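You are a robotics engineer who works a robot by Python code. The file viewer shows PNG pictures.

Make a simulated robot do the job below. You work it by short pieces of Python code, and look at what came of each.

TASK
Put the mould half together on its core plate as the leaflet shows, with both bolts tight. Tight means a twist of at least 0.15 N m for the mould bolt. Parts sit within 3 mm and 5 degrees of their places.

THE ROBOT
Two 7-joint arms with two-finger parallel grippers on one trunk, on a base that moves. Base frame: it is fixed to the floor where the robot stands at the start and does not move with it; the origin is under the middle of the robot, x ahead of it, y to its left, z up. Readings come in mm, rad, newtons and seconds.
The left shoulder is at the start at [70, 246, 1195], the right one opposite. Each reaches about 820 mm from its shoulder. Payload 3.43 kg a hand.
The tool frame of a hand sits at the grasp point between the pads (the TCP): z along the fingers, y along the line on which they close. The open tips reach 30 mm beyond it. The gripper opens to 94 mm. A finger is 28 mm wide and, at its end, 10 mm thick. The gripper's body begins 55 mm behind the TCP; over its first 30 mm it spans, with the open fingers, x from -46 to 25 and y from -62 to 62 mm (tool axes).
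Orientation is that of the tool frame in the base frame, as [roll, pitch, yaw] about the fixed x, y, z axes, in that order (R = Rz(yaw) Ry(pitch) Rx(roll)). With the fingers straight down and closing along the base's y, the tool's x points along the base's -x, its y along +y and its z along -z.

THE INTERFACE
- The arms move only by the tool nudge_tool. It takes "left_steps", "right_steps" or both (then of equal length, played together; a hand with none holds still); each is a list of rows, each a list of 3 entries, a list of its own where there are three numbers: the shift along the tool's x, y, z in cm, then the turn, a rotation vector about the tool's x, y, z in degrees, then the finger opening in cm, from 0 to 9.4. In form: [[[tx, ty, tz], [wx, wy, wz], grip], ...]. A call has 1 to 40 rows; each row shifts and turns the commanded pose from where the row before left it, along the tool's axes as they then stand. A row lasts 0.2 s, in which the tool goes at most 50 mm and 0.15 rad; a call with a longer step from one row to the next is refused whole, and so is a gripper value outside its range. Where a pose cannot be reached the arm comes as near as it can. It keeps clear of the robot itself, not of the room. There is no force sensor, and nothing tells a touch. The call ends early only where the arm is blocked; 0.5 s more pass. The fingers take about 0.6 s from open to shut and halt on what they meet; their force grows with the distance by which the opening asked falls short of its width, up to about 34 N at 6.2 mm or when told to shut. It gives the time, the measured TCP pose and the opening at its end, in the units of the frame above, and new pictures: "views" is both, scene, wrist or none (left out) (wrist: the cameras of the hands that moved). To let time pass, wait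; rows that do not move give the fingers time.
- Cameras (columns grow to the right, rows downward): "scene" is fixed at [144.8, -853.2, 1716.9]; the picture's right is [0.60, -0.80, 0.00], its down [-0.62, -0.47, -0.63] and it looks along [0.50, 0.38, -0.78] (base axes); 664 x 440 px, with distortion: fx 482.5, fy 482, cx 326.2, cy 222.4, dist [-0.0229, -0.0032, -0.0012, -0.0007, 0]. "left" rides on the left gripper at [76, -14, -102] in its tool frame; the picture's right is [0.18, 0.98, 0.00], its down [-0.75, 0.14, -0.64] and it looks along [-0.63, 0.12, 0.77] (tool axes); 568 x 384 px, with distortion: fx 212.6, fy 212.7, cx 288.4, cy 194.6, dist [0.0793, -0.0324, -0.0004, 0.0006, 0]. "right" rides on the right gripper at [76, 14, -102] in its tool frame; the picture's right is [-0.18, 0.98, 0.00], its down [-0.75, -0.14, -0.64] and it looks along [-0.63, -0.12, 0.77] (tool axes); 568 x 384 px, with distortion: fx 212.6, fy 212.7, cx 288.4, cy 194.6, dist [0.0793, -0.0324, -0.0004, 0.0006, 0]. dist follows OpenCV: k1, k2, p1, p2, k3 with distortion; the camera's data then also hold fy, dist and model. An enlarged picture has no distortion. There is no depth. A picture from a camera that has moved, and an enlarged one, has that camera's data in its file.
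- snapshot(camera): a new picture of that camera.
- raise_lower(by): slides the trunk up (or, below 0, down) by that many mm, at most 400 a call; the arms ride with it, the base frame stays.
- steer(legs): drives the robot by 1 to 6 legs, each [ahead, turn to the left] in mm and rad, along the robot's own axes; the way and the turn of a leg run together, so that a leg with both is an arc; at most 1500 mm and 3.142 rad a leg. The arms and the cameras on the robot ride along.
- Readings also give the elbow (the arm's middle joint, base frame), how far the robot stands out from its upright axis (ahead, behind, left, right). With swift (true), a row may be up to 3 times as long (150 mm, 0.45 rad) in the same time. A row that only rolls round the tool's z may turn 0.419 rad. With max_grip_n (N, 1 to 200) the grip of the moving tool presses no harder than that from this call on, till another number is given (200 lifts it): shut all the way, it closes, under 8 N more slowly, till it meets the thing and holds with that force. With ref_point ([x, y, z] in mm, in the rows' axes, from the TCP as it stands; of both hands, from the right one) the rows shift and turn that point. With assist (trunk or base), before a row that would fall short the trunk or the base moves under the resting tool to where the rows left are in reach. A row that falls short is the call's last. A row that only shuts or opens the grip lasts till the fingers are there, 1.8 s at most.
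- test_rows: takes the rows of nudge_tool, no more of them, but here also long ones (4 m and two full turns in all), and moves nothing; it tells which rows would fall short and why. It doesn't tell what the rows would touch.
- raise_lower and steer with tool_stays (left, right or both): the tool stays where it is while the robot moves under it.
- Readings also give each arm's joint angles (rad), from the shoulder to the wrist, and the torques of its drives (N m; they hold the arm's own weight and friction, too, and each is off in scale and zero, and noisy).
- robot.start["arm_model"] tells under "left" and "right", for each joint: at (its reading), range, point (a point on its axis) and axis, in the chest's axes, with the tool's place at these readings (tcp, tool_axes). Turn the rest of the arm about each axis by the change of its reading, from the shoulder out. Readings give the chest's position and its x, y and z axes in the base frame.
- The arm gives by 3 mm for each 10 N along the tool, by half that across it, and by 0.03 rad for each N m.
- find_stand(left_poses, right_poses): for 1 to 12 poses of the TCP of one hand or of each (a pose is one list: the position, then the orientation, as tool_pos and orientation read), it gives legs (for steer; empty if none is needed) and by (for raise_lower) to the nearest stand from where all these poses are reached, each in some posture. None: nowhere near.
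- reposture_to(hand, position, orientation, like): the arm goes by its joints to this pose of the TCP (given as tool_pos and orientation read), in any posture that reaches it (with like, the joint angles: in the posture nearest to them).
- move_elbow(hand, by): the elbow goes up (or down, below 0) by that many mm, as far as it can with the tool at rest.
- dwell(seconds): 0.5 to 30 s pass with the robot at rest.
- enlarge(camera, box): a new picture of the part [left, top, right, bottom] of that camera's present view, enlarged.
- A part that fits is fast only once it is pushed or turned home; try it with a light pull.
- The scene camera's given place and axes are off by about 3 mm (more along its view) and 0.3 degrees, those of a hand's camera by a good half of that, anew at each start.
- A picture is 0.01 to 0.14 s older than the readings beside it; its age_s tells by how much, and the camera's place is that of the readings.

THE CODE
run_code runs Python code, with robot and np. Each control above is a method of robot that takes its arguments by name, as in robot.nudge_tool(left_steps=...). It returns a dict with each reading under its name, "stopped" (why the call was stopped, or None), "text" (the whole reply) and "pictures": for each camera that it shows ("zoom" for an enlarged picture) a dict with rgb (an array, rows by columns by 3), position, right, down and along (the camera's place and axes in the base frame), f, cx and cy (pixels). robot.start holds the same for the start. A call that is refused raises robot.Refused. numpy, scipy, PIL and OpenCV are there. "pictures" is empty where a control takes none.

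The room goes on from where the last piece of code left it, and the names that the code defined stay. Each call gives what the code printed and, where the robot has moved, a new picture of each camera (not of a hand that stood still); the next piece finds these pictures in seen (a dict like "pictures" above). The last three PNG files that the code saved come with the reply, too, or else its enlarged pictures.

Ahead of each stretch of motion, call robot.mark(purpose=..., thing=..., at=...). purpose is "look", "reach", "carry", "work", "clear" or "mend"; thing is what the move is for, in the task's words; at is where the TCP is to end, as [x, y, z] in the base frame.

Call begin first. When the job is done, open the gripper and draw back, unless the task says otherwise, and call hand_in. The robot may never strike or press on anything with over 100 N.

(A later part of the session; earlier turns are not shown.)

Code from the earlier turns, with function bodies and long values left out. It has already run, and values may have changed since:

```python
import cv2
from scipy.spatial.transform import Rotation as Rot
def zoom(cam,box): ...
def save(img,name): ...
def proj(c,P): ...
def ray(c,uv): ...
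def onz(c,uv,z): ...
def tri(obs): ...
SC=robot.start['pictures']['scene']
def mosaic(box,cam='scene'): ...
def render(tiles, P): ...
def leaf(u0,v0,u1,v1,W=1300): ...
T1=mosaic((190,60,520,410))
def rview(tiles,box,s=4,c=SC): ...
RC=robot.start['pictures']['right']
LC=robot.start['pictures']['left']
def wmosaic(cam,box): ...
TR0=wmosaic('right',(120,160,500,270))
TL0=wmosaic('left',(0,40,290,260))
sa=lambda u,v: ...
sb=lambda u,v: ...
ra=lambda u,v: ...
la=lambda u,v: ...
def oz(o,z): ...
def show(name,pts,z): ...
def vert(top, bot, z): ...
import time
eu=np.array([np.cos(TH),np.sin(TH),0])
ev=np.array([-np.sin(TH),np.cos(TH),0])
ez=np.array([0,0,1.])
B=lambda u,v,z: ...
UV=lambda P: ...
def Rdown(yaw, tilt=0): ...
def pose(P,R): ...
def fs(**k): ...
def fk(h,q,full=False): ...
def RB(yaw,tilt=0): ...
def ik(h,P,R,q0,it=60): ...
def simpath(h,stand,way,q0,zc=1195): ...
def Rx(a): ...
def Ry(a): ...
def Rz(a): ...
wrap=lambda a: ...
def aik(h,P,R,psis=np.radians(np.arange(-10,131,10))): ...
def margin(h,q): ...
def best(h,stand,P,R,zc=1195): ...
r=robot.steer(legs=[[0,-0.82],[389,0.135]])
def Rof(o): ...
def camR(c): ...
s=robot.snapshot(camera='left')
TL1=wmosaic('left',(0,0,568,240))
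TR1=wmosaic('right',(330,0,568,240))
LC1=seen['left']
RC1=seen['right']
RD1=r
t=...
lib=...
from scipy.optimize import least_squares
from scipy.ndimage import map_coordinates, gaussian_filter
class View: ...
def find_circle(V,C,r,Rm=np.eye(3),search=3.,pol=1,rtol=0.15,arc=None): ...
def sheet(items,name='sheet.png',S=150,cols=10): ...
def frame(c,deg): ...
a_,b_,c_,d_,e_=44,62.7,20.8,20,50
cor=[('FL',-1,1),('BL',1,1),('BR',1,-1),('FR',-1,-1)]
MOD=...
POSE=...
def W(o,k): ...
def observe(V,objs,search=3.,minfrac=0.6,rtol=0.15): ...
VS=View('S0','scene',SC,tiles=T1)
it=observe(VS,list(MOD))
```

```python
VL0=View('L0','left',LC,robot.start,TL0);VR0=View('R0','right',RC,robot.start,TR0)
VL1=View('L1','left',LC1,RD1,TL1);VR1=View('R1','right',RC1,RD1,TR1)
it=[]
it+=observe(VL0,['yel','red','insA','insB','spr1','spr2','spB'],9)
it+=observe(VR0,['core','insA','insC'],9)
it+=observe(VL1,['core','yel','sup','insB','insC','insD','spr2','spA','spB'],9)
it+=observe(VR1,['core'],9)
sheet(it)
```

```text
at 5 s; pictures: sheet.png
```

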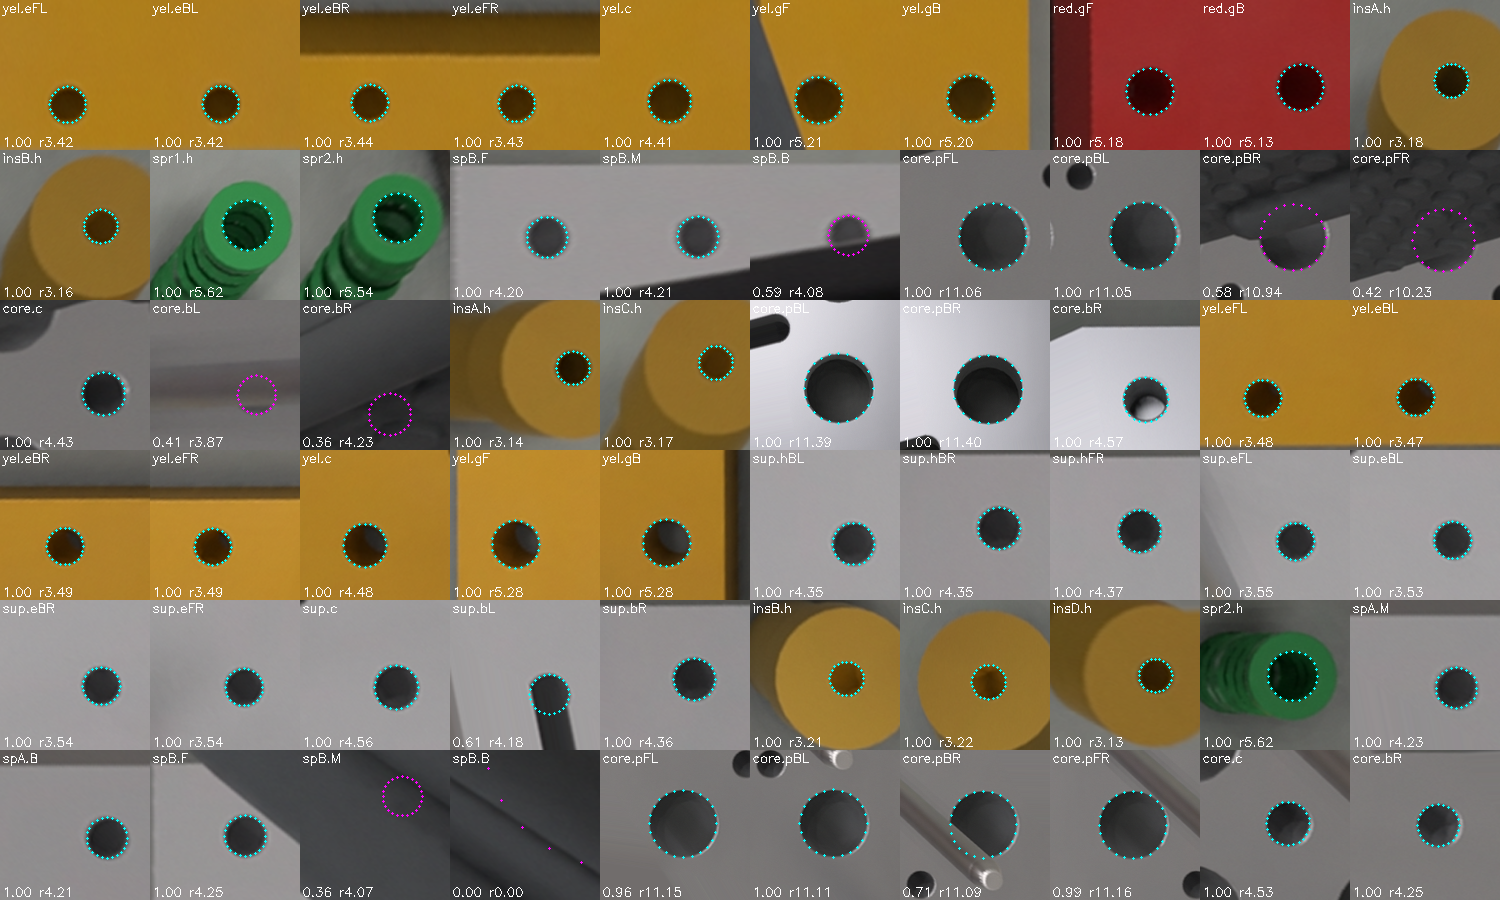

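```python
lib=r'''
DIM=np.array([44,62.7,20.8,20,50.])
def setdims(D):
    a_,b_,c_,d_,e_=D
    for o in MOD:
        for k in list(MOD[o]):
            p,r=MOD[o][k]
            if o[:3] in('ins','spr','pin','bol','rac'): continue
            if o[:2]=='sp': p={'F':(-a_,0,0),'M':(0,0,0),'B':(a_,0,0)}[k]
            elif k=='c': p=(0,0,0)
            elif k[0] in 'phe':
                i=-1 if k[1]=='F' else 1;j=1 if k[2]=='L' else -1
                p=(i*a_,j*b_,0) if k[0]=='h' else (i*c_,j*d_,0)
            elif k[0]=='b': p=(0,b_ if k[1]=='L' else -b_,0)
            elif k[0]=='g': p=(-e_ if k[1]=='F' else e_,0,0)
            MOD[o][k]=(p,r)
def rv2R(v):
    a=np.linalg.norm(v)
    if a<1e-12: return np.eye(3)
    k=v/a;K=np.array([[0,-k[2],k[1]],[k[2],0,-k[0]],[-k[1],k[0],0]]); return np.eye(3)+np.sin(a)*K+(1-np.cos(a))*K@K
def R2rv(R):
    v=np.array([R[2,1]-R[1,2],R[0,2]-R[2,0],R[1,0]-R[0,1]])/2; s=np.linalg.norm(v); c=(np.trace(R)-1)/2
    if c<-0.9: return Rot.from_matrix(R).as_rotvec()
    return v if s<1e-12 else v/s*np.arctan2(s,c)
def orth(M): U,S,Vt=np.linalg.svd(M); return U@Vt
XN={'left':(orth(np.array([[.183,.983,0],[-.754,.140,-.642],[-.631,.1175,.7665]]).T),np.array([76,-14,-102.])),
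    'right':(orth(np.array([[-.184,.983,0],[-.753,-.141,-.642],[-.631,-.118,.7665]]).T),np.array([76,14,-102.]))}
HE={h:np.zeros(12) for h in XN}
def hand_eye(h,p=None):
    p=HE[h] if p is None else p
    return (XN[h][0]@rv2R(p[:3]*1e-3),XN[h][1]+p[3:6]),(rv2R(p[6:9]*1e-3),p[9:12])
def obs_sig(o,k,f):
    d=f['r']/f['ang']; s=np.hypot(0.25/f['f'],(0.12 if o=='core' else 0.04)/d)
    return s*(1 if f['frac']>0.9 else 3)
def BA(views,freedims=True,verbose=True,tilt=()):
    objs=sorted({o for V in views for (o,k) in V.obs}); nv=len(views)
    R0=[V.R.copy() for V in views];t0=[V.t.copy() for V in views];P0={o:POSE[o] for o in objs}
    x0=np.r_[np.zeros(6*nv+4*len(objs)),HE['left'],HE['right'],DIM]
    def unpack(x):
        cs=[(R0[i]@rv2R(x[6*i:6*i+3]*1e-3),t0[i]+x[6*i+3:6*i+6]) for i in range(nv)]
        ps={o:(Rz(x[6*nv+4*i+3]*1e-3)@P0[o][0],P0[o][1]+x[6*nv+4*i:6*nv+4*i+3]) for i,o in enumerate(objs)}
        return cs,ps,{'left':x[-29:-17],'right':x[-17:-5]},x[-5:]
    for V in views:
        if V.rd is not None: V.Rr=Rof(V.rd[V.cam+'_orientation']);V.tr=np.array(V.rd[V.cam+'_tool_pos'],float)
    def res(x,rep=False):
        cs,ps,he,D=unpack(x); setdims(D); out=[]; pri=[]
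        H={h:hand_eye(h,he[h]) for h in he}
        for V,(R,t) in zip(views,cs):
            if V.obs:
                Q=(np.array([ps[o][0]@np.array(MOD[o][k][0],float)+ps[o][1] for o,k in V.obs])-t)@R
                e=(Q[:,:2]/Q[:,2:]-np.array([f['xy'] for f in V.obs.values()])); s=np.array([obs_sig(o,k,f) for (o,k),f in V.obs.items()])
                z=(e/s[:,None]).ravel(); out.append(np.sign(z)*np.sqrt(2*4*np.log1p(z*z/8)))
            if V.cam=='scene':
                a=np.r_[R2rv(V.R0.T@R)/0.005,V.R0.T@(t-V.t0)/np.array([3,3,6])]
            else:
                (RX,tX),(RD,tD)=H[V.cam]; Rt=R@RX.T; tt=t-Rt@tX
                a=np.r_[R2rv(V.R0.T@R@RD)/0.002,(t+R@tD-V.t0)/0.8,R2rv(V.Rr.T@Rt)/0.002,(tt-V.tr)/0.8]
            pri.append(a)
            if rep:
                mm=np.linalg.norm(e,axis=1)*Q[:,2] if V.obs else np.zeros(1)
                print(V.name,len(V.obs),'rms %.3f max %.2f'%(np.sqrt(np.mean(mm**2)),mm.max()),list(V.obs)[mm.argmax()] if V.obs else '',np.round(a,1))
        for h in he:
            (RX,tX),(RD,tD)=H[h]
            pri.append(np.r_[he[h][6:9]/3,he[h][9:12]/1.8,R2rv(XN[h][0].T@RX@RD)/0.003,(tX+RX@tD-XN[h][1])/0.35])
        pri.append(x[6*nv:6*nv+4*len(objs)]/np.tile([50,50,5,300],len(objs))); pri.append((D-x0[-5:])/(2 if freedims else 1e-3))
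        return np.concatenate(out+pri)
    s=least_squares(res,x0,method='lm',max_nfev=40*len(x0)); cs,ps,he,D=unpack(s.x); res(s.x,verbose)
    for V,(R,t) in zip(views,cs): V.R,V.t=R,t
    POSE.update(ps);HE.update({h:he[h].copy() for h in he});DIM[:]=D;setdims(D)
    if verbose:
        sd=np.sqrt(np.diag(np.linalg.pinv(s.jac.T@s.jac)))
        print('dims',D,sd[-5:]); print('HE L',HE['left'],'\nHE R',HE['right'],'\n sd',sd[-17:-5])
        for o in objs: print(o,POSE[o][1],UV(POSE[o][1]),'yaw %.2f'%np.degrees(np.arctan2(POSE[o][0][1,0],POSE[o][0][0,0])))
'''
open('lib2.py','w').write(lib); exec(lib)
VL1.obs.pop(('sup','bL'),None)
VIEWS=[VS,VL0,VR0,VL1,VR1]
t=time.time();BA(VIEWS);print(time.time()-t)
```

```text
S0 48 rms 0.074 max 0.26 ('sup', 'hFL') [ 0.4  0.2  0.7  0.4 -0.5  0.7]
L0 15 rms 0.039 max 0.08 ('yel', 'eFR') [-0.3  0.   0.2  0.1 -0.2 -0.1 -0.6 -0.2  0.7 -0.3  0.   1. ]
R0 5 rms 0.041 max 0.07 ('core', 'pFL') [ 0.4  0.  -0.  -0.7  0.7  0.7 -0.7 -0.2 -0.3  0.  -0.  -0.2]
L1 26 rms 0.050 max 0.11 ('sup', 'bR') [ 0.6  0.1 -0.1  1.3  0.7  0.1  0.4  0.1 -0.9 -0.8 -0.9 -1.2]
R1 6 rms 0.054 max 0.09 ('core', 'pBR') [-0.2  0.   0.3  0.4  0.1 -0.4  0.7  0.3  0.3 -0.2 -0.4 -0.3]
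dims [44.   63.01 21.   20.01 50.  ] [0.1  0.14 0.05 0.05 0.11]
HE L [ 0.86 -0.17  0.11 -1.07 -0.32  0.71 -0.93 -0.23 -0.24  0.34 -0.39 -1.23] 
HE R [ 2.16 -1.1   1.28  1.24  2.22  1.18 -1.61  0.39 -1.26 -2.02  1.98  0.23] 
 sd [2.33 1.88 1.83 1.13 1.   1.11 2.08 1.69 1.64 0.99 1.19 1.  ]
blue [980.68 -48.79 892.99] [950.83 245.05 892.99] yaw -17.53
core [ 540.92 -599.71  913.54] [ 694.79 -411.72  913.54] yaw -18.52
insA [ 563.05 -420.24  891.67] [ 662.55 -233.79  891.67] yaw 0.00
insB [ 711.14 -502.    891.72] [ 828.25 -267.81  891.72] yaw 0.00
insC [ 486.22 -781.66  891.71] [ 696.67 -601.71  891.71] yaw 0.00
insD [1009.62 -347.27  893.9 ] [1067.22  -31.33  893.9 ] yaw 0.00
red [ 735.43 -128.08  884.71] [740.25  96.42 884.71] yaw -17.55
spA [1100.46 -179.39  915.71] [1104.02  155.97  915.71] yaw -17.50
spB [ 997.56 -508.04  915.24] [1103.51 -188.41  915.24] yaw -27.67
spr1 [ 601.75 -293.95  890.71] [ 661.94 -101.71  890.71] yaw 0.00
spr2 [ 768.41 -561.39  890.78] [ 900.59 -307.49  890.78] yaw 0.00
sup [ 920.19 -239.57  893.24] [949.8   44.91 893.24] yaw -17.52
yel [ 785.61 -412.14  867.56] [ 872.63 -159.87  867.56] yaw -107.81
2.5672695636749268
at 5 s; pictures: none, as the robot has not moved
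```

```python
DIM[:]=[44,63,21,20,50];setdims(DIM);BA(VIEWS,freedims=False,verbose=False)
def side(V,C,wid,z0,z1,s=8,dirv=None,grid=True):
    # picture of the upright plane through C, facing the camera (or along dirv), with a mm grid
    C=np.array(C,float)
    if dirv is None:
        d=C-V.t;d[2]=0;d/=np.linalg.norm(d); dirv=np.cross(d,ez)
    xs=np.arange(-wid/2,wid/2,1/s); zs=np.arange(z1,z0,-1/s); X,Zz=np.meshgrid(xs,zs)
    P=np.array([C[0],C[1],0])+X[...,None]*dirv+Zz[...,None]*ez
    if V.live:
        for zz in np.linspace(z0+8,z1-8,max(1,int((z1-z0)/25)+1)):
            for xx in np.linspace(-wid/2+8,wid/2-8,int(wid/25)+1) if wid>30 else [0]: V.tile(np.array([C[0],C[1],zz])+xx*dirv,12)
    im=render([V.c(t) for t in V.tiles],P).copy()
    if grid:
        for z in range(int(np.ceil(z0)),int(z1)+1):
            y=int(round((z1-z)*s)); L=14 if z%10==0 else 8 if z%5==0 else 3
            cv2.line(im,(0,y),(L,y),(255,255,0),1)
            if z%10==0:
                cv2.putText(im,str(z),(16,y+4),0,0.4,(255,255,0),1)
                im[min(y,len(im)-1),::6]=(255,255,0)
        for x in range(-int(wid/2)//5*5,int(wid/2)+1,5):
            xx=int(round((x+wid/2)*s)); cv2.line(im,(xx,len(im)-1),(xx,len(im)-(14 if x%10==0 else 7)),(255,255,0),1)
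        im[::6,int(wid/2*s)]=(0,255,255)
    return im
def hcat(ims):
    H=max(i.shape[0] for i in ims); return np.hstack([np.pad(i,((0,H-i.shape[0]),(0,4),(0,0))) for i in ims])
def L(o,p): R,t=POSE[o]; return R@np.array(p,float)+t
Sc=VS.c()
save(hcat([side(VS,L('core',(-44,63,0)),24,905,1005,9),side(VR1,L('core',(-44,-63,0)),24,905,1005,9),side(VS,L('sup',(-50,0,0)),24,870,970,9),side(VS,POSE['insA'][1],36,845,910,9),side(VR0,POSE['insC'][1],36,845,910,9),side(VS,POSE['spr1'][1],28,845,910,9)]),'a.png')
pr=lambda o,p:POSE[o][0][:,p]
save(np.vstack([hcat([side(VS,L(o,(0,-w,0)),150,z0,z1,9,pr(o,0))]) for o,w,z0,z1 in[('core',78,880,920),('sup',78,868,900),('blue',78,870,900),('red',28,862,890)]]),'b.png')
```

```text
at 5 s; pictures: a.png, b.png
```

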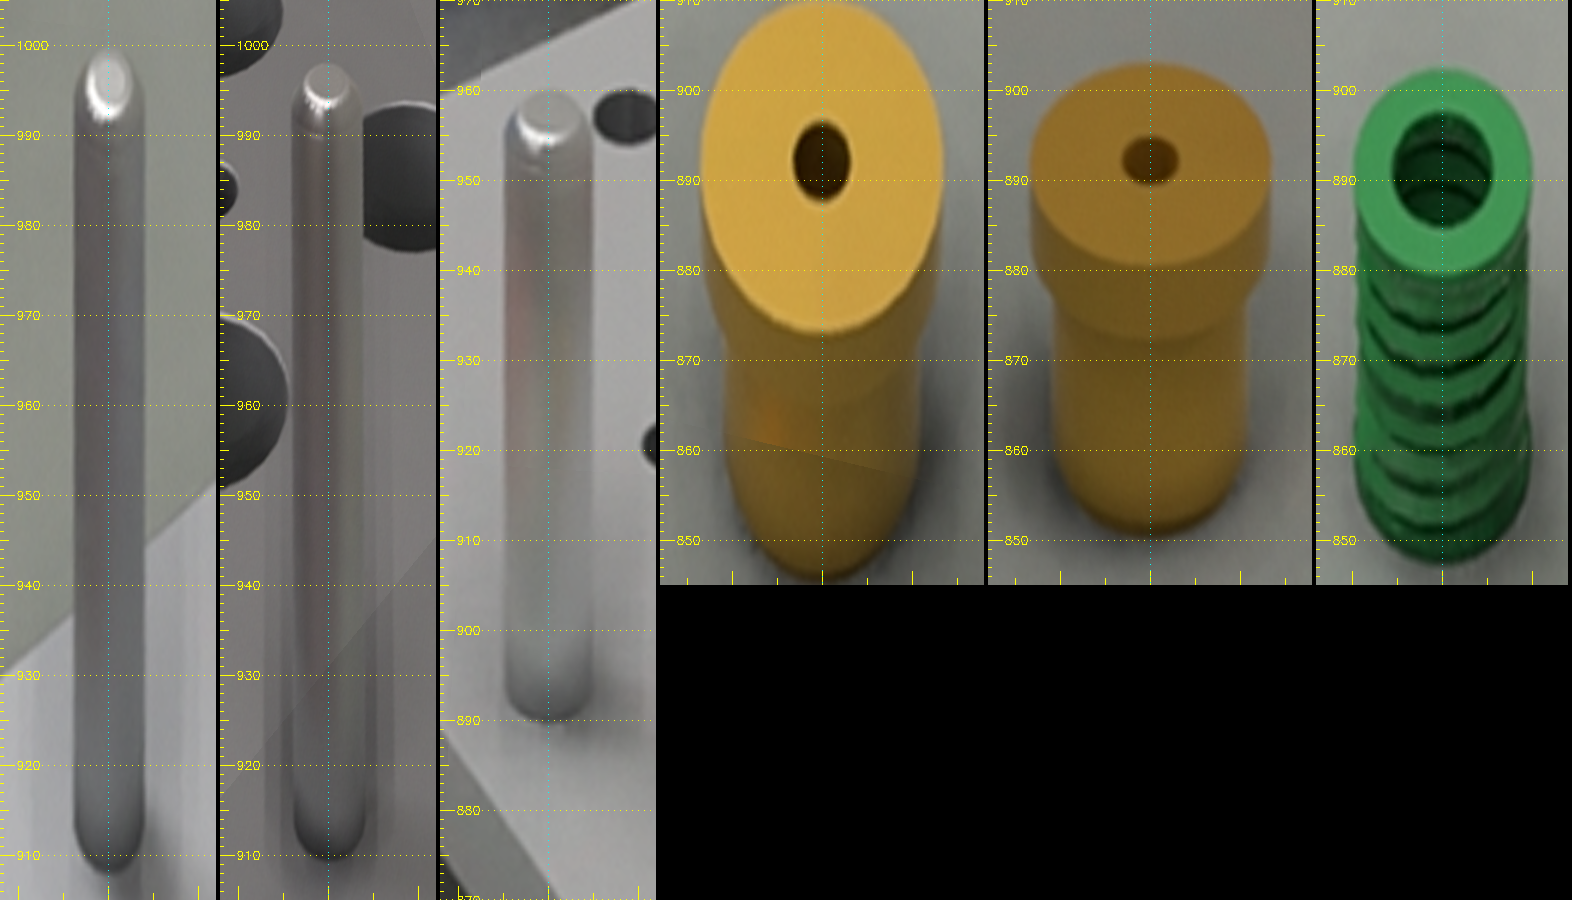

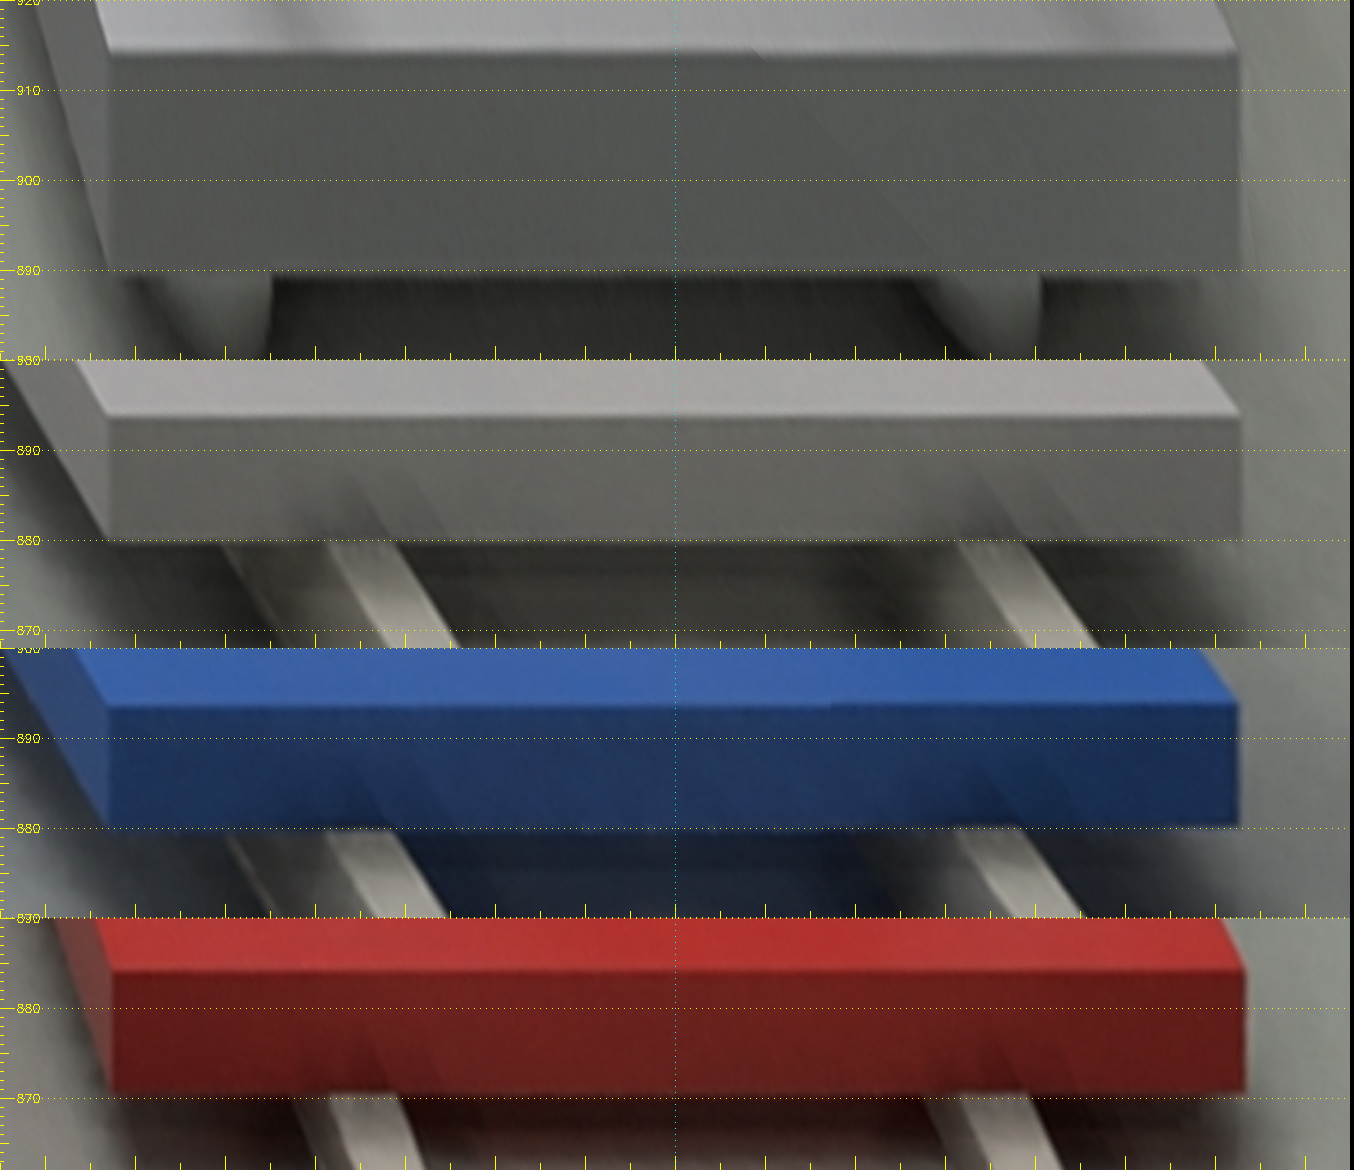

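```python
lib=r'''
def tcp_of(V):
    (RX,tX),_=hand_eye(V.cam); Rt=V.R@RX.T; return V.t-Rt@tX,Rt
def timeline(P0,R0,g0,way,smooth=0.4):
    # way: list of (P,R,grip mm or None,speed mm/s[,wait s]); gives poses each 0.2 s
    T=[0.];X=[np.r_[P0,0,0,0,g0]];Rp=R0
    for w in way:
        P,R,g,v=w[:4]; R=Rp if R is None else R; g=X[-1][6] if g is None else g
        ang=np.linalg.norm(R2rv(R@Rp.T)); d=np.linalg.norm(P-X[-1][:3])
        dt=max(d/v,ang/min(0.66,v*0.005+0.05),0.02); x=np.r_[P,R2rv(R@R0.T),g]
        T.append(T[-1]+dt);X.append(x);Rp=R
        if len(w)>4 and w[4]>0: T.append(T[-1]+w[4]);X.append(x)
    X=np.array(X); n=int(np.ceil((T[-1]+smooth)/0.2-1e-6)); k=(T[-1]+smooth)/(n*0.2); out=[]
    for i in range(1,n+1):
        ts=i*0.2*k-np.linspace(0,smooth,21); x=np.array([np.interp(ts,T,X[:,j]).mean() for j in range(7)])
        out.append((x[:3],rv2R(x[3:6])@R0,x[6]))
    return out
def torows(P,R,poses):
    rows=[]
    for P1,R1,g in poses:
        rows.append([[round(float(a),4) for a in R.T@(P1-P)/10],[round(float(a),4) for a in np.degrees(R2rv(R.T@R1))],round(float(np.clip(g/10,0,9.4)),3)]); P,R=P1,R1
    return rows
def plan(ways,smooth=0.4,delay={}):
    rows={};end={}
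    for h,w in ways.items():
        P,R=EST[h]; tl=timeline(P,R,GRIP[h],w,smooth); tl=[(P,R,GRIP[h])]*delay.get(h,0)+tl
        rows[h]=torows(P,R,tl); end[h]=tl[-1]
    n=max(len(x) for x in rows.values())
    for h in rows: rows[h]+= [[[0,0,0],[0,0,0],rows[h][-1][2]]]*(n-len(rows[h]))
    return {h+'_steps':x for h,x in rows.items()},end,n
def test(**ways):
    a,end,n=plan(ways); r=robot.test_rows(**a); print(n,'rows:',r['text'])
LOG=[]
def go(smooth=0.4,delay={},grip_n=None,check=True,**ways):
    global RD
    a,end,n=plan(ways,smooth,delay)
    if grip_n: a['max_grip_n']=grip_n
    r=robot.nudge_tool(**a); RD=r
    for V in LIVE.values(): V.live=False
    LIVE.clear()
    for h,(P,R,g) in end.items():
        P0,R0=EST[h];Pc,Rc=CMD[h]; CMD[h]=(Pc+Rc@R0.T@(P-P0),Rc@R0.T@R)
        EST[h]=(P,R);GRIP[h]=g
        e=np.array(r[h+'_tool_pos'])-P; er=R2rv(Rof(r[h+'_orientation'])@R.T)*1000
        print(h,n,'rows; read-aim',e,er.round(0),'w',r[h+'_width'],'q',np.array(r[h+'_joint angles']),'trunk',r['trunk travel left (down, up)'][1])
    if r['stopped']: print('STOPPED',r['stopped']); print(r['text']); raise RuntimeError('stopped')
    LOG.append(r); return r
LIVE={};NV=[1]
def look(h):
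    p=robot.snapshot(camera=h)['pictures'][h]; NV[0]+=1
    V=View(h[0].upper()+str(NV[0]),h,p,RD if h!='scene' else None,live=True)
    if h=='scene': V.R,V.t=VS.R.copy(),VS.t.copy()
    else:
        (RX,tX),(RD_,tD)=hand_eye(h); R1=V.R0@RD_.T;t1=V.t0-R1@tD
        Rr=Rof(RD[h+'_orientation']); R2=Rr@RX;t2=np.array(RD[h+'_tool_pos'])+Rr@tX
        V.R=orth(R1+R2);V.t=(t1+t2)/2; V.Rp,V.tp=V.R.copy(),V.t.copy()
    LIVE[h]=V; return V
'''
open('lib3.py','w').write(lib); exec(lib)
EST={'left':tcp_of(VL1),'right':tcp_of(VR1)};CMD=dict(EST);GRIP={'left':94.,'right':94.};RD=RD1
print(EST)
CY=-18.52
def RC_(yaw=0,tilt=0): return Rdown(CY+yaw,tilt)
U=lambda z:np.array([0,0,z])
wr=[(POSE['insC'][1]+U(65),RC_(0),50,200)]
wl=[(POSE['insD'][1]+U(150)-60*eu-40*ev,RC_(0),60,220),(POSE['insD'][1]+U(65),None,50,150)]
test(left=wl,right=wr)
```

```text
{'left': (array([ 634.35, -608.31, 1208.28]), array([[-0.78,  0.63,  0.  ],
       [ 0.63,  0.78, -0.  ],
       [-0.  ,  0.  , -1.  ]])), 'right': (array([ 269.76, -819.42, 1146.35]), array([[-0.78,  0.63,  0.  ],
       [ 0.63,  0.78, -0.  ],
       [-0.  ,  0.  , -1.  ]]))}
16 rows: every row is in reach
at 5 s; pictures: scene
```

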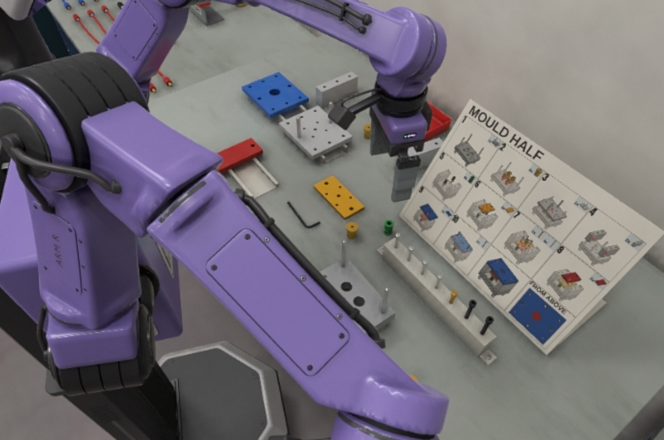

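```python
robot.mark(purpose='reach',thing='inserts',at=list(map(float,wr[-1][0])))
go(left=wl,right=wr)
VR2=look('right');VL2=look('left')
it=observe(VR2,['insC','core'],4)+observe(VL2,['insD','sup','spA','spB'],4)
sheet(it)
```

```text
left 16 rows; read-aim [ 2.02  1.72 -1.92] [-0.  4.  2.] w 50.7 q [ 2.07  0.47  0.25  1.08 -0.18 -1.23  0.68] trunk 65.0
right 16 rows; read-aim [ 2.81  1.06 -0.58] [5. 5. 4.] w 49.9 q [ 2.46 -0.19 -0.19  1.9   0.64 -0.75 -0.57] trunk 65.0
at 9 s; pictures: scene, right, left, sheet.png
```

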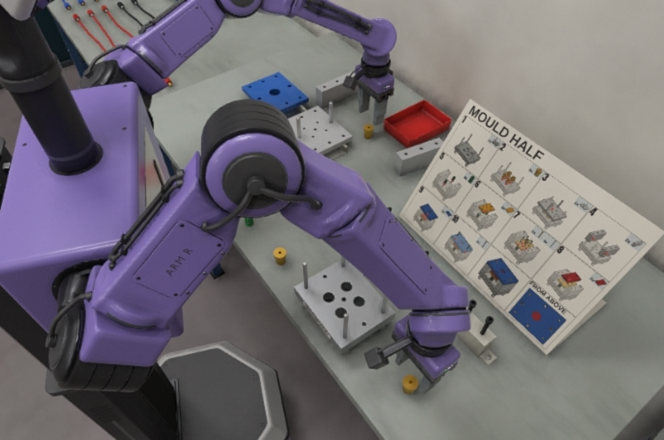

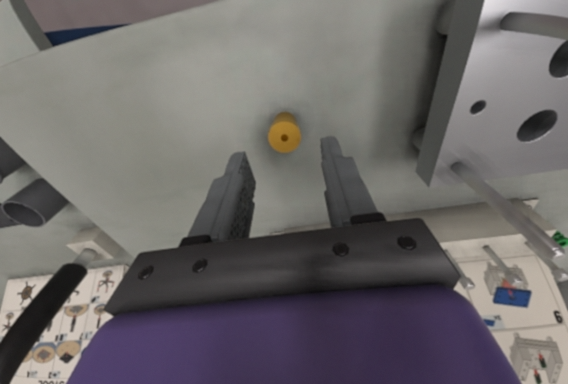

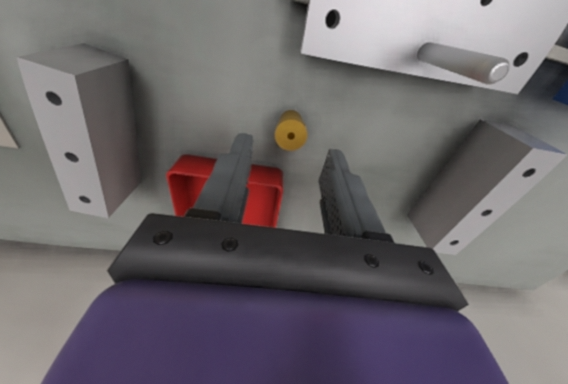

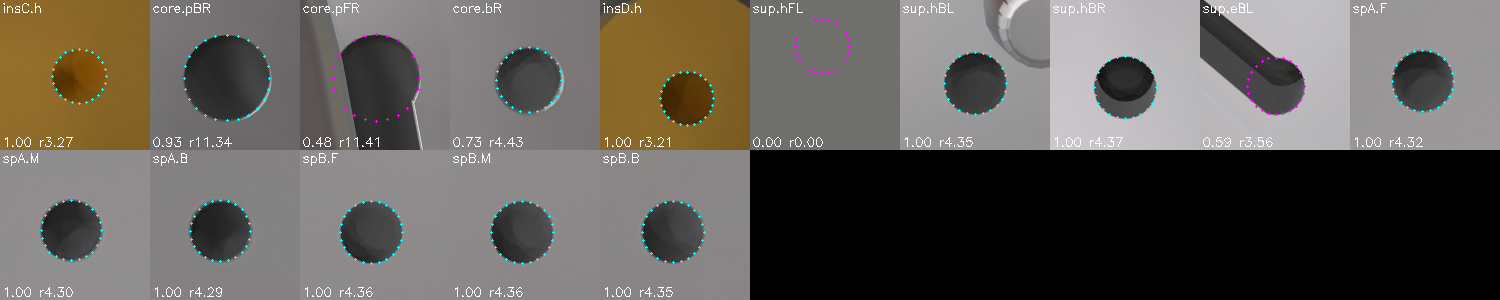

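```python
VIEWS+=[VR2,VL2];BA(VIEWS,freedims=False)
for V in(VR2,VL2):
    P,R=tcp_of(V); print(V.name,P,P-EST[V.cam][0],R2rv(R@EST[V.cam][1].T)*1000)
def draw(V,t,segs,col=(0,255,255),im=None):
    im=t['rgb'].copy() if im is None else im
    for S in segs:
        uv=proj(V.c(t),np.array(S)); cv2.polylines(im,[np.round(uv*16).astype(np.int32)],False,col,1,cv2.LINE_AA,4)
    return im
def fingersegs(P,R,w):
    segs=[]
    for s in(-1,1):
        y0,y1=s*w/2,s*(w/2+10)
        segs.append([P+R@np.array(p) for p in[(14,y0,30),(14,y1,30),(-14,y1,30),(-14,y0,30),(14,y0,30),(14,y0,0),(-14,y0,0),(-14,y0,30)]])
        segs.append([P+R@np.array(p) for p in[(14,y1,30),(14,y1,10)]])
    return segs
ims=[]
for V in(VR2,VL2):
    P,R=tcp_of(V);w=RD[V.cam+'_width']
    ims.append(hcat([draw(V,V.tile(P+R@np.array([8,s*(w/2+3),24]),15),fingersegs(P,R,w)) for s in(-1,1)]))
save(np.vstack(ims),'a.png')
S2=look('scene'); ims=[]
for V in(VR2,VL2):
    P,R=tcp_of(V); ims.append(draw(S2,S2.tile(P+R@np.array([0,0,10]),45),fingersegs(P,R,RD[V.cam+'_width'])))
save(hcat(ims),'b.png')
```

```text
S0 48 rms 0.077 max 0.25 ('sup', 'hFL') [ 0.4  0.   0.4  0.3 -0.8  0.7]
L0 15 rms 0.032 max 0.06 ('yel', 'gB') [-0.4 -0.  -0.1 -0.1  0.  -0.1 -0.3 -0.2  0.9 -0.6  0.3  0.9]
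R0 5 rms 0.044 max 0.08 ('core', 'pFL') [ 0.3 -0.1 -0.2 -0.7  0.7  0.8 -0.9 -0.1 -0.4  0.   0.  -0.2]
L1 26 rms 0.065 max 0.14 ('sup', 'bR') [ 0.5  0.2 -0.4  1.7  1.   0.1  0.6  0.2 -0.7 -0.5 -0.5 -1.2]
R1 6 rms 0.049 max 0.09 ('core', 'pBR') [-0.4  0.1  0.3  0.4  0.1 -0.2  0.4  0.3  0.3 -0.1 -0.3 -0.2]
R2 3 rms 0.048 max 0.08 ('core', 'bR') [ 0.4  0.5  0.1 -0.1  0.4 -0.8  0.5 -0.1  0.1  0.1 -0.5  0.4]
L3 9 rms 0.021 max 0.05 ('spA', 'M') [ 0.2  0.1  0.4 -0.5  0.3 -0.1 -0.9 -0.1 -0.7  0.1 -1.6  0.4]
dims [44. 63. 21. 20. 50.] [0. 0. 0. 0. 0.]
HE L [ 0.44  1.55 -1.13 -0.3  -0.04 -0.05 -0.89 -1.29  0.6  -0.2  -0.28 -0.2 ] 
HE R [ 1.34 -0.46 -0.    1.54  2.8   0.66 -1.4  -0.75 -0.38 -2.56  2.03  0.84] 
 sd [2.03 1.59 1.52 0.94 0.91 1.02 1.86 1.47 1.4  0.9  0.98 0.95]
blue [979.63 -47.12 893.82] [949.33 246.33 893.82] yaw -17.43
core [ 540.93 -598.67  914.44] [ 694.49 -410.73  914.44] yaw -18.42
insA [ 562.7  -419.26  892.63] [ 661.92 -232.96  892.63] yaw 0.00
insB [ 710.87 -500.74  892.72] [ 827.62 -266.69  892.72] yaw 0.00
insC [ 486.56 -780.67  892.6 ] [ 696.7  -600.67  892.6 ] yaw 0.00
insD [1011.21 -344.33  892.73] [1067.86  -28.04  892.73] yaw 0.00
red [ 734.48 -126.96  885.71] [739.01  97.2  885.71] yaw -17.45
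spA [1099.8  -177.35  916.41] [1102.79  157.73  916.41] yaw -17.38
spB [ 997.11 -506.29  916.31] [1102.56 -186.87  916.31] yaw -27.56
spr1 [ 601.15 -292.97  891.69] [ 661.08 -100.95  891.69] yaw 0.00
spr2 [ 768.21 -560.01  891.8 ] [ 899.99 -306.23  891.8 ] yaw 0.00
sup [ 919.76 -237.72  893.78] [948.84  46.54 893.78] yaw -17.40
yel [ 785.14 -410.8   868.58] [ 871.78 -158.73  868.58] yaw -107.72
R2 [ 489.05 -780.99  956.93] [ 2.85  0.67 -0.25] [4.18 4.65 3.48]
L3 [1011.49 -347.    958.03] [ 2.12  0.42 -1.59] [1.34 3.57 2.97]
at 9 s; pictures: a.png, b.png
```

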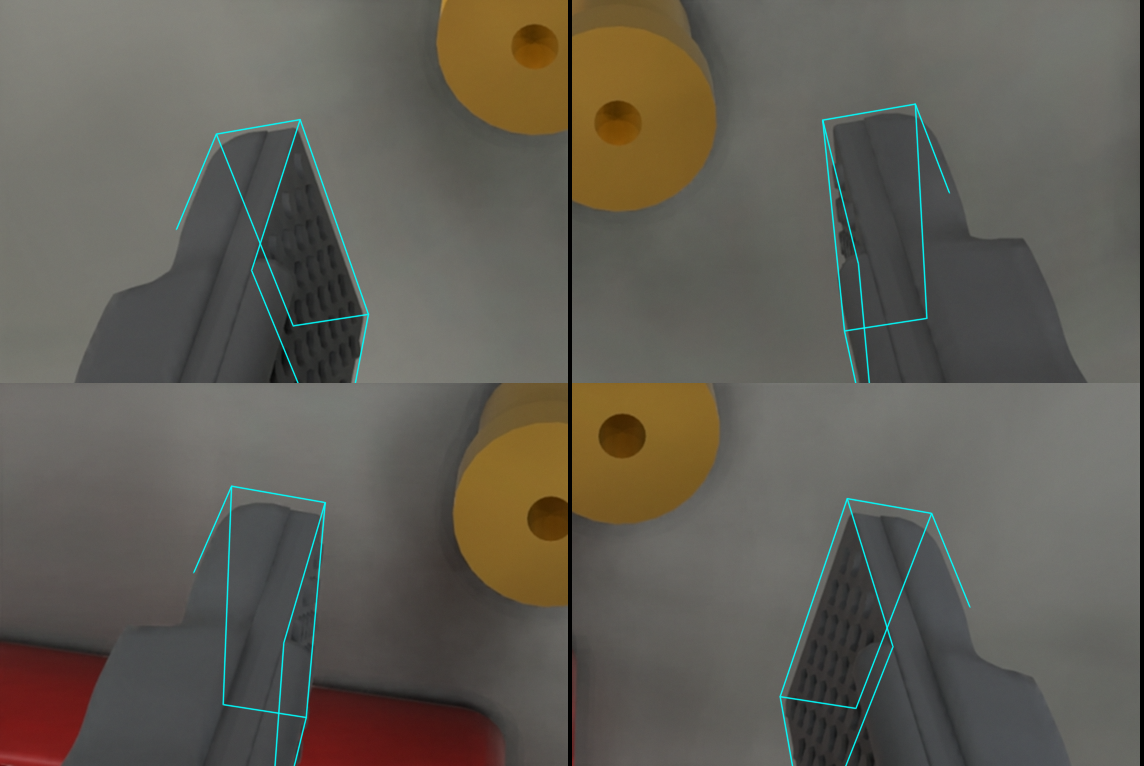

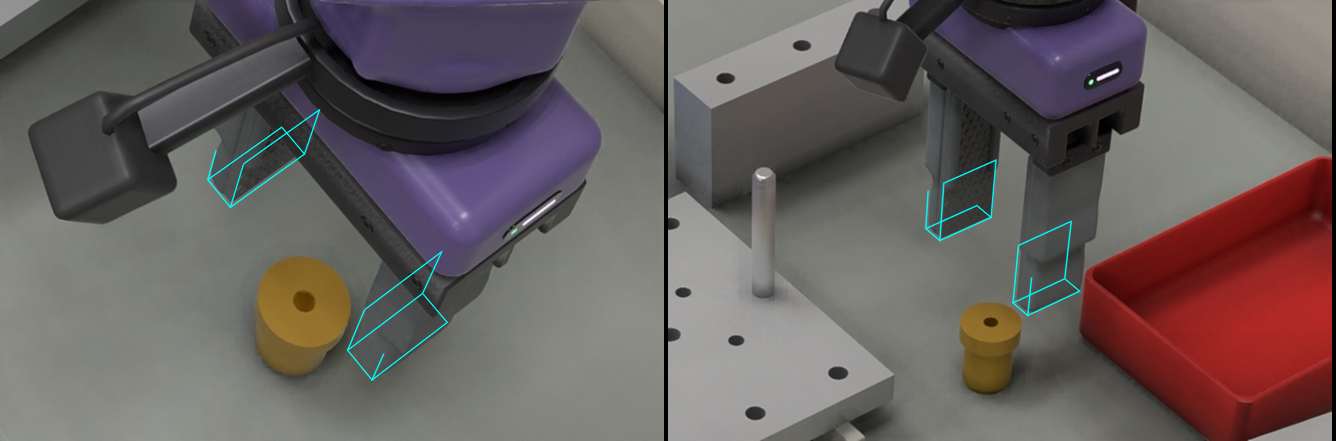

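```python
CY=-18.42
EST['right']=tcp_of(VR2);EST['left']=tcp_of(VL2)
pr_=POSE['insC'][1]+U(22.8);pl_=POSE['insD'][1]+U(22.8)
robot.mark(purpose='reach',thing='inserts',at=list(map(float,pr_)))
go(right=[(pr_,RC_(0),38,70)],left=[(pl_,RC_(0),38,70)])
VR=look('right');VL=look('left')
it=observe(VR,['insC','core'],3)+observe(VL,['insD','sup','spA','spB'],3)
sheet(it)
VIEWS+=[VR,VL];BA(VIEWS,freedims=False,verbose=False)
for V,o in((VR,'insC'),(VL,'insD')):
    P,R=tcp_of(V); print(V.name,P-EST[V.cam][0],R2rv(R@EST[V.cam][1].T)*1000,'part in tool',R.T@(POSE[o][1]-P))
```

```text
right 6 rows; read-aim [-1.26 -2.03 -0.5 ] [-3.  2. -8.] w 38.3 q [ 2.35 -0.16 -0.18  1.87  0.64 -0.63 -0.62] trunk 65.0
left 6 rows; read-aim [ 0.99 -2.57 -0.23] [ 2. -1. -8.] w 38.2 q [ 1.97  0.48  0.29  1.06 -0.25 -1.15  0.66] trunk 65.0
R5 [-0.68 -2.09 -1.05] [-2.73  1.32 -7.53] part in tool [ 0.04  2.12 21.64]
L6 [ 0.05 -1.61  0.14] [ 3.27 -2.06 -7.05] part in tool [ 0.37  1.1  22.76]
at 11 s; pictures: scene, right, left, sheet.png
```

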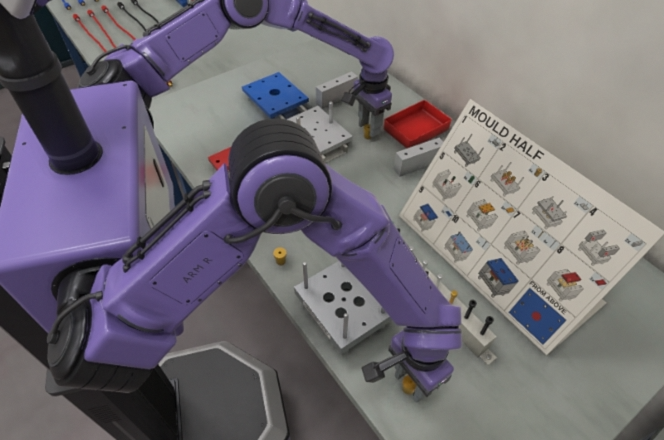

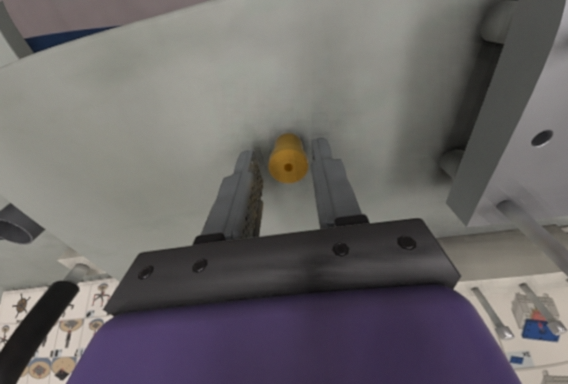

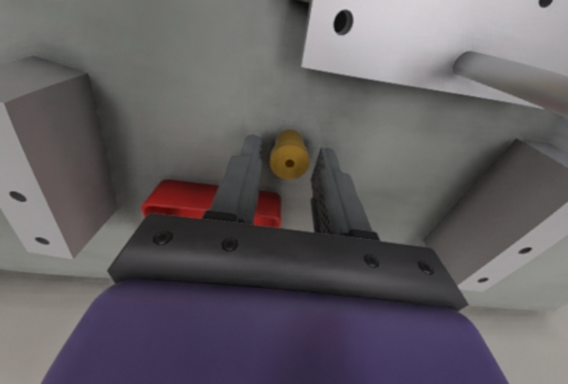

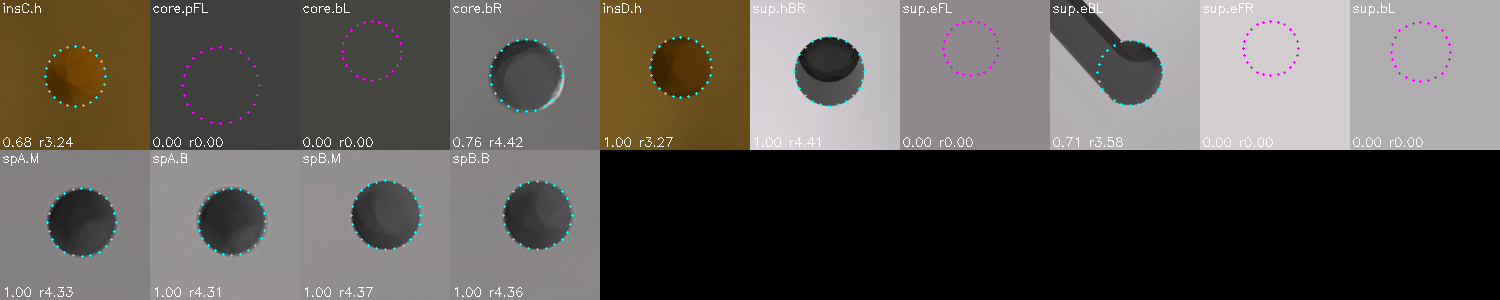

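```python
HY=[]
def sync(V):
    h=V.cam; P,R=tcp_of(V); HY.append((h,len(LOG),CMD[h],(P,R),np.array(RD[h+'_joint angles'])))
    print(V.name,'est-aim',P-EST[h][0],'est-cmd',P-CMD[h][0],(R2rv(R@CMD[h][1].T)*1000).round(1)); EST[h]=(P,R)
sync(VR);sync(VL)
pr_=POSE['insC'][1]+U(22.5);pl_=POSE['insD'][1]+U(22.5)
go(right=[(pr_,EST['right'][1],30,20),(pr_,None,0,20,0.6)],left=[(pl_,EST['left'][1],30,20),(pl_,None,0,20,0.6)],grip_n=18,smooth=0.2)
VR=look('right');VL=look('left')
save(hcat([V.tile(EST[V.cam][0]-U(32),26)['rgb'] for V in(VR,VL)]),'a.png')
```

```text
R5 est-aim [-0.68 -2.09 -1.05] est-cmd [ 1.98 -1.26 -1.29] [ 1.5  6.  -4.1]
L6 est-aim [ 0.05 -1.61  0.14] est-cmd [ 2.01 -1.14 -1.45] [ 4.6  1.5 -4.1]
right 5 rows; read-aim [0.5  1.91 0.19] [-3.  0.  4.] w 26.5 q [ 2.36 -0.16 -0.18  1.88  0.64 -0.62 -0.62] trunk 65.0
left 5 rows; read-aim [0.38 0.6  1.19] [0. 1. 5.] w 24.6 q [ 1.97  0.48  0.29  1.06 -0.24 -1.15  0.66] trunk 65.0
at 12 s; pictures: scene, right, left, a.png
```

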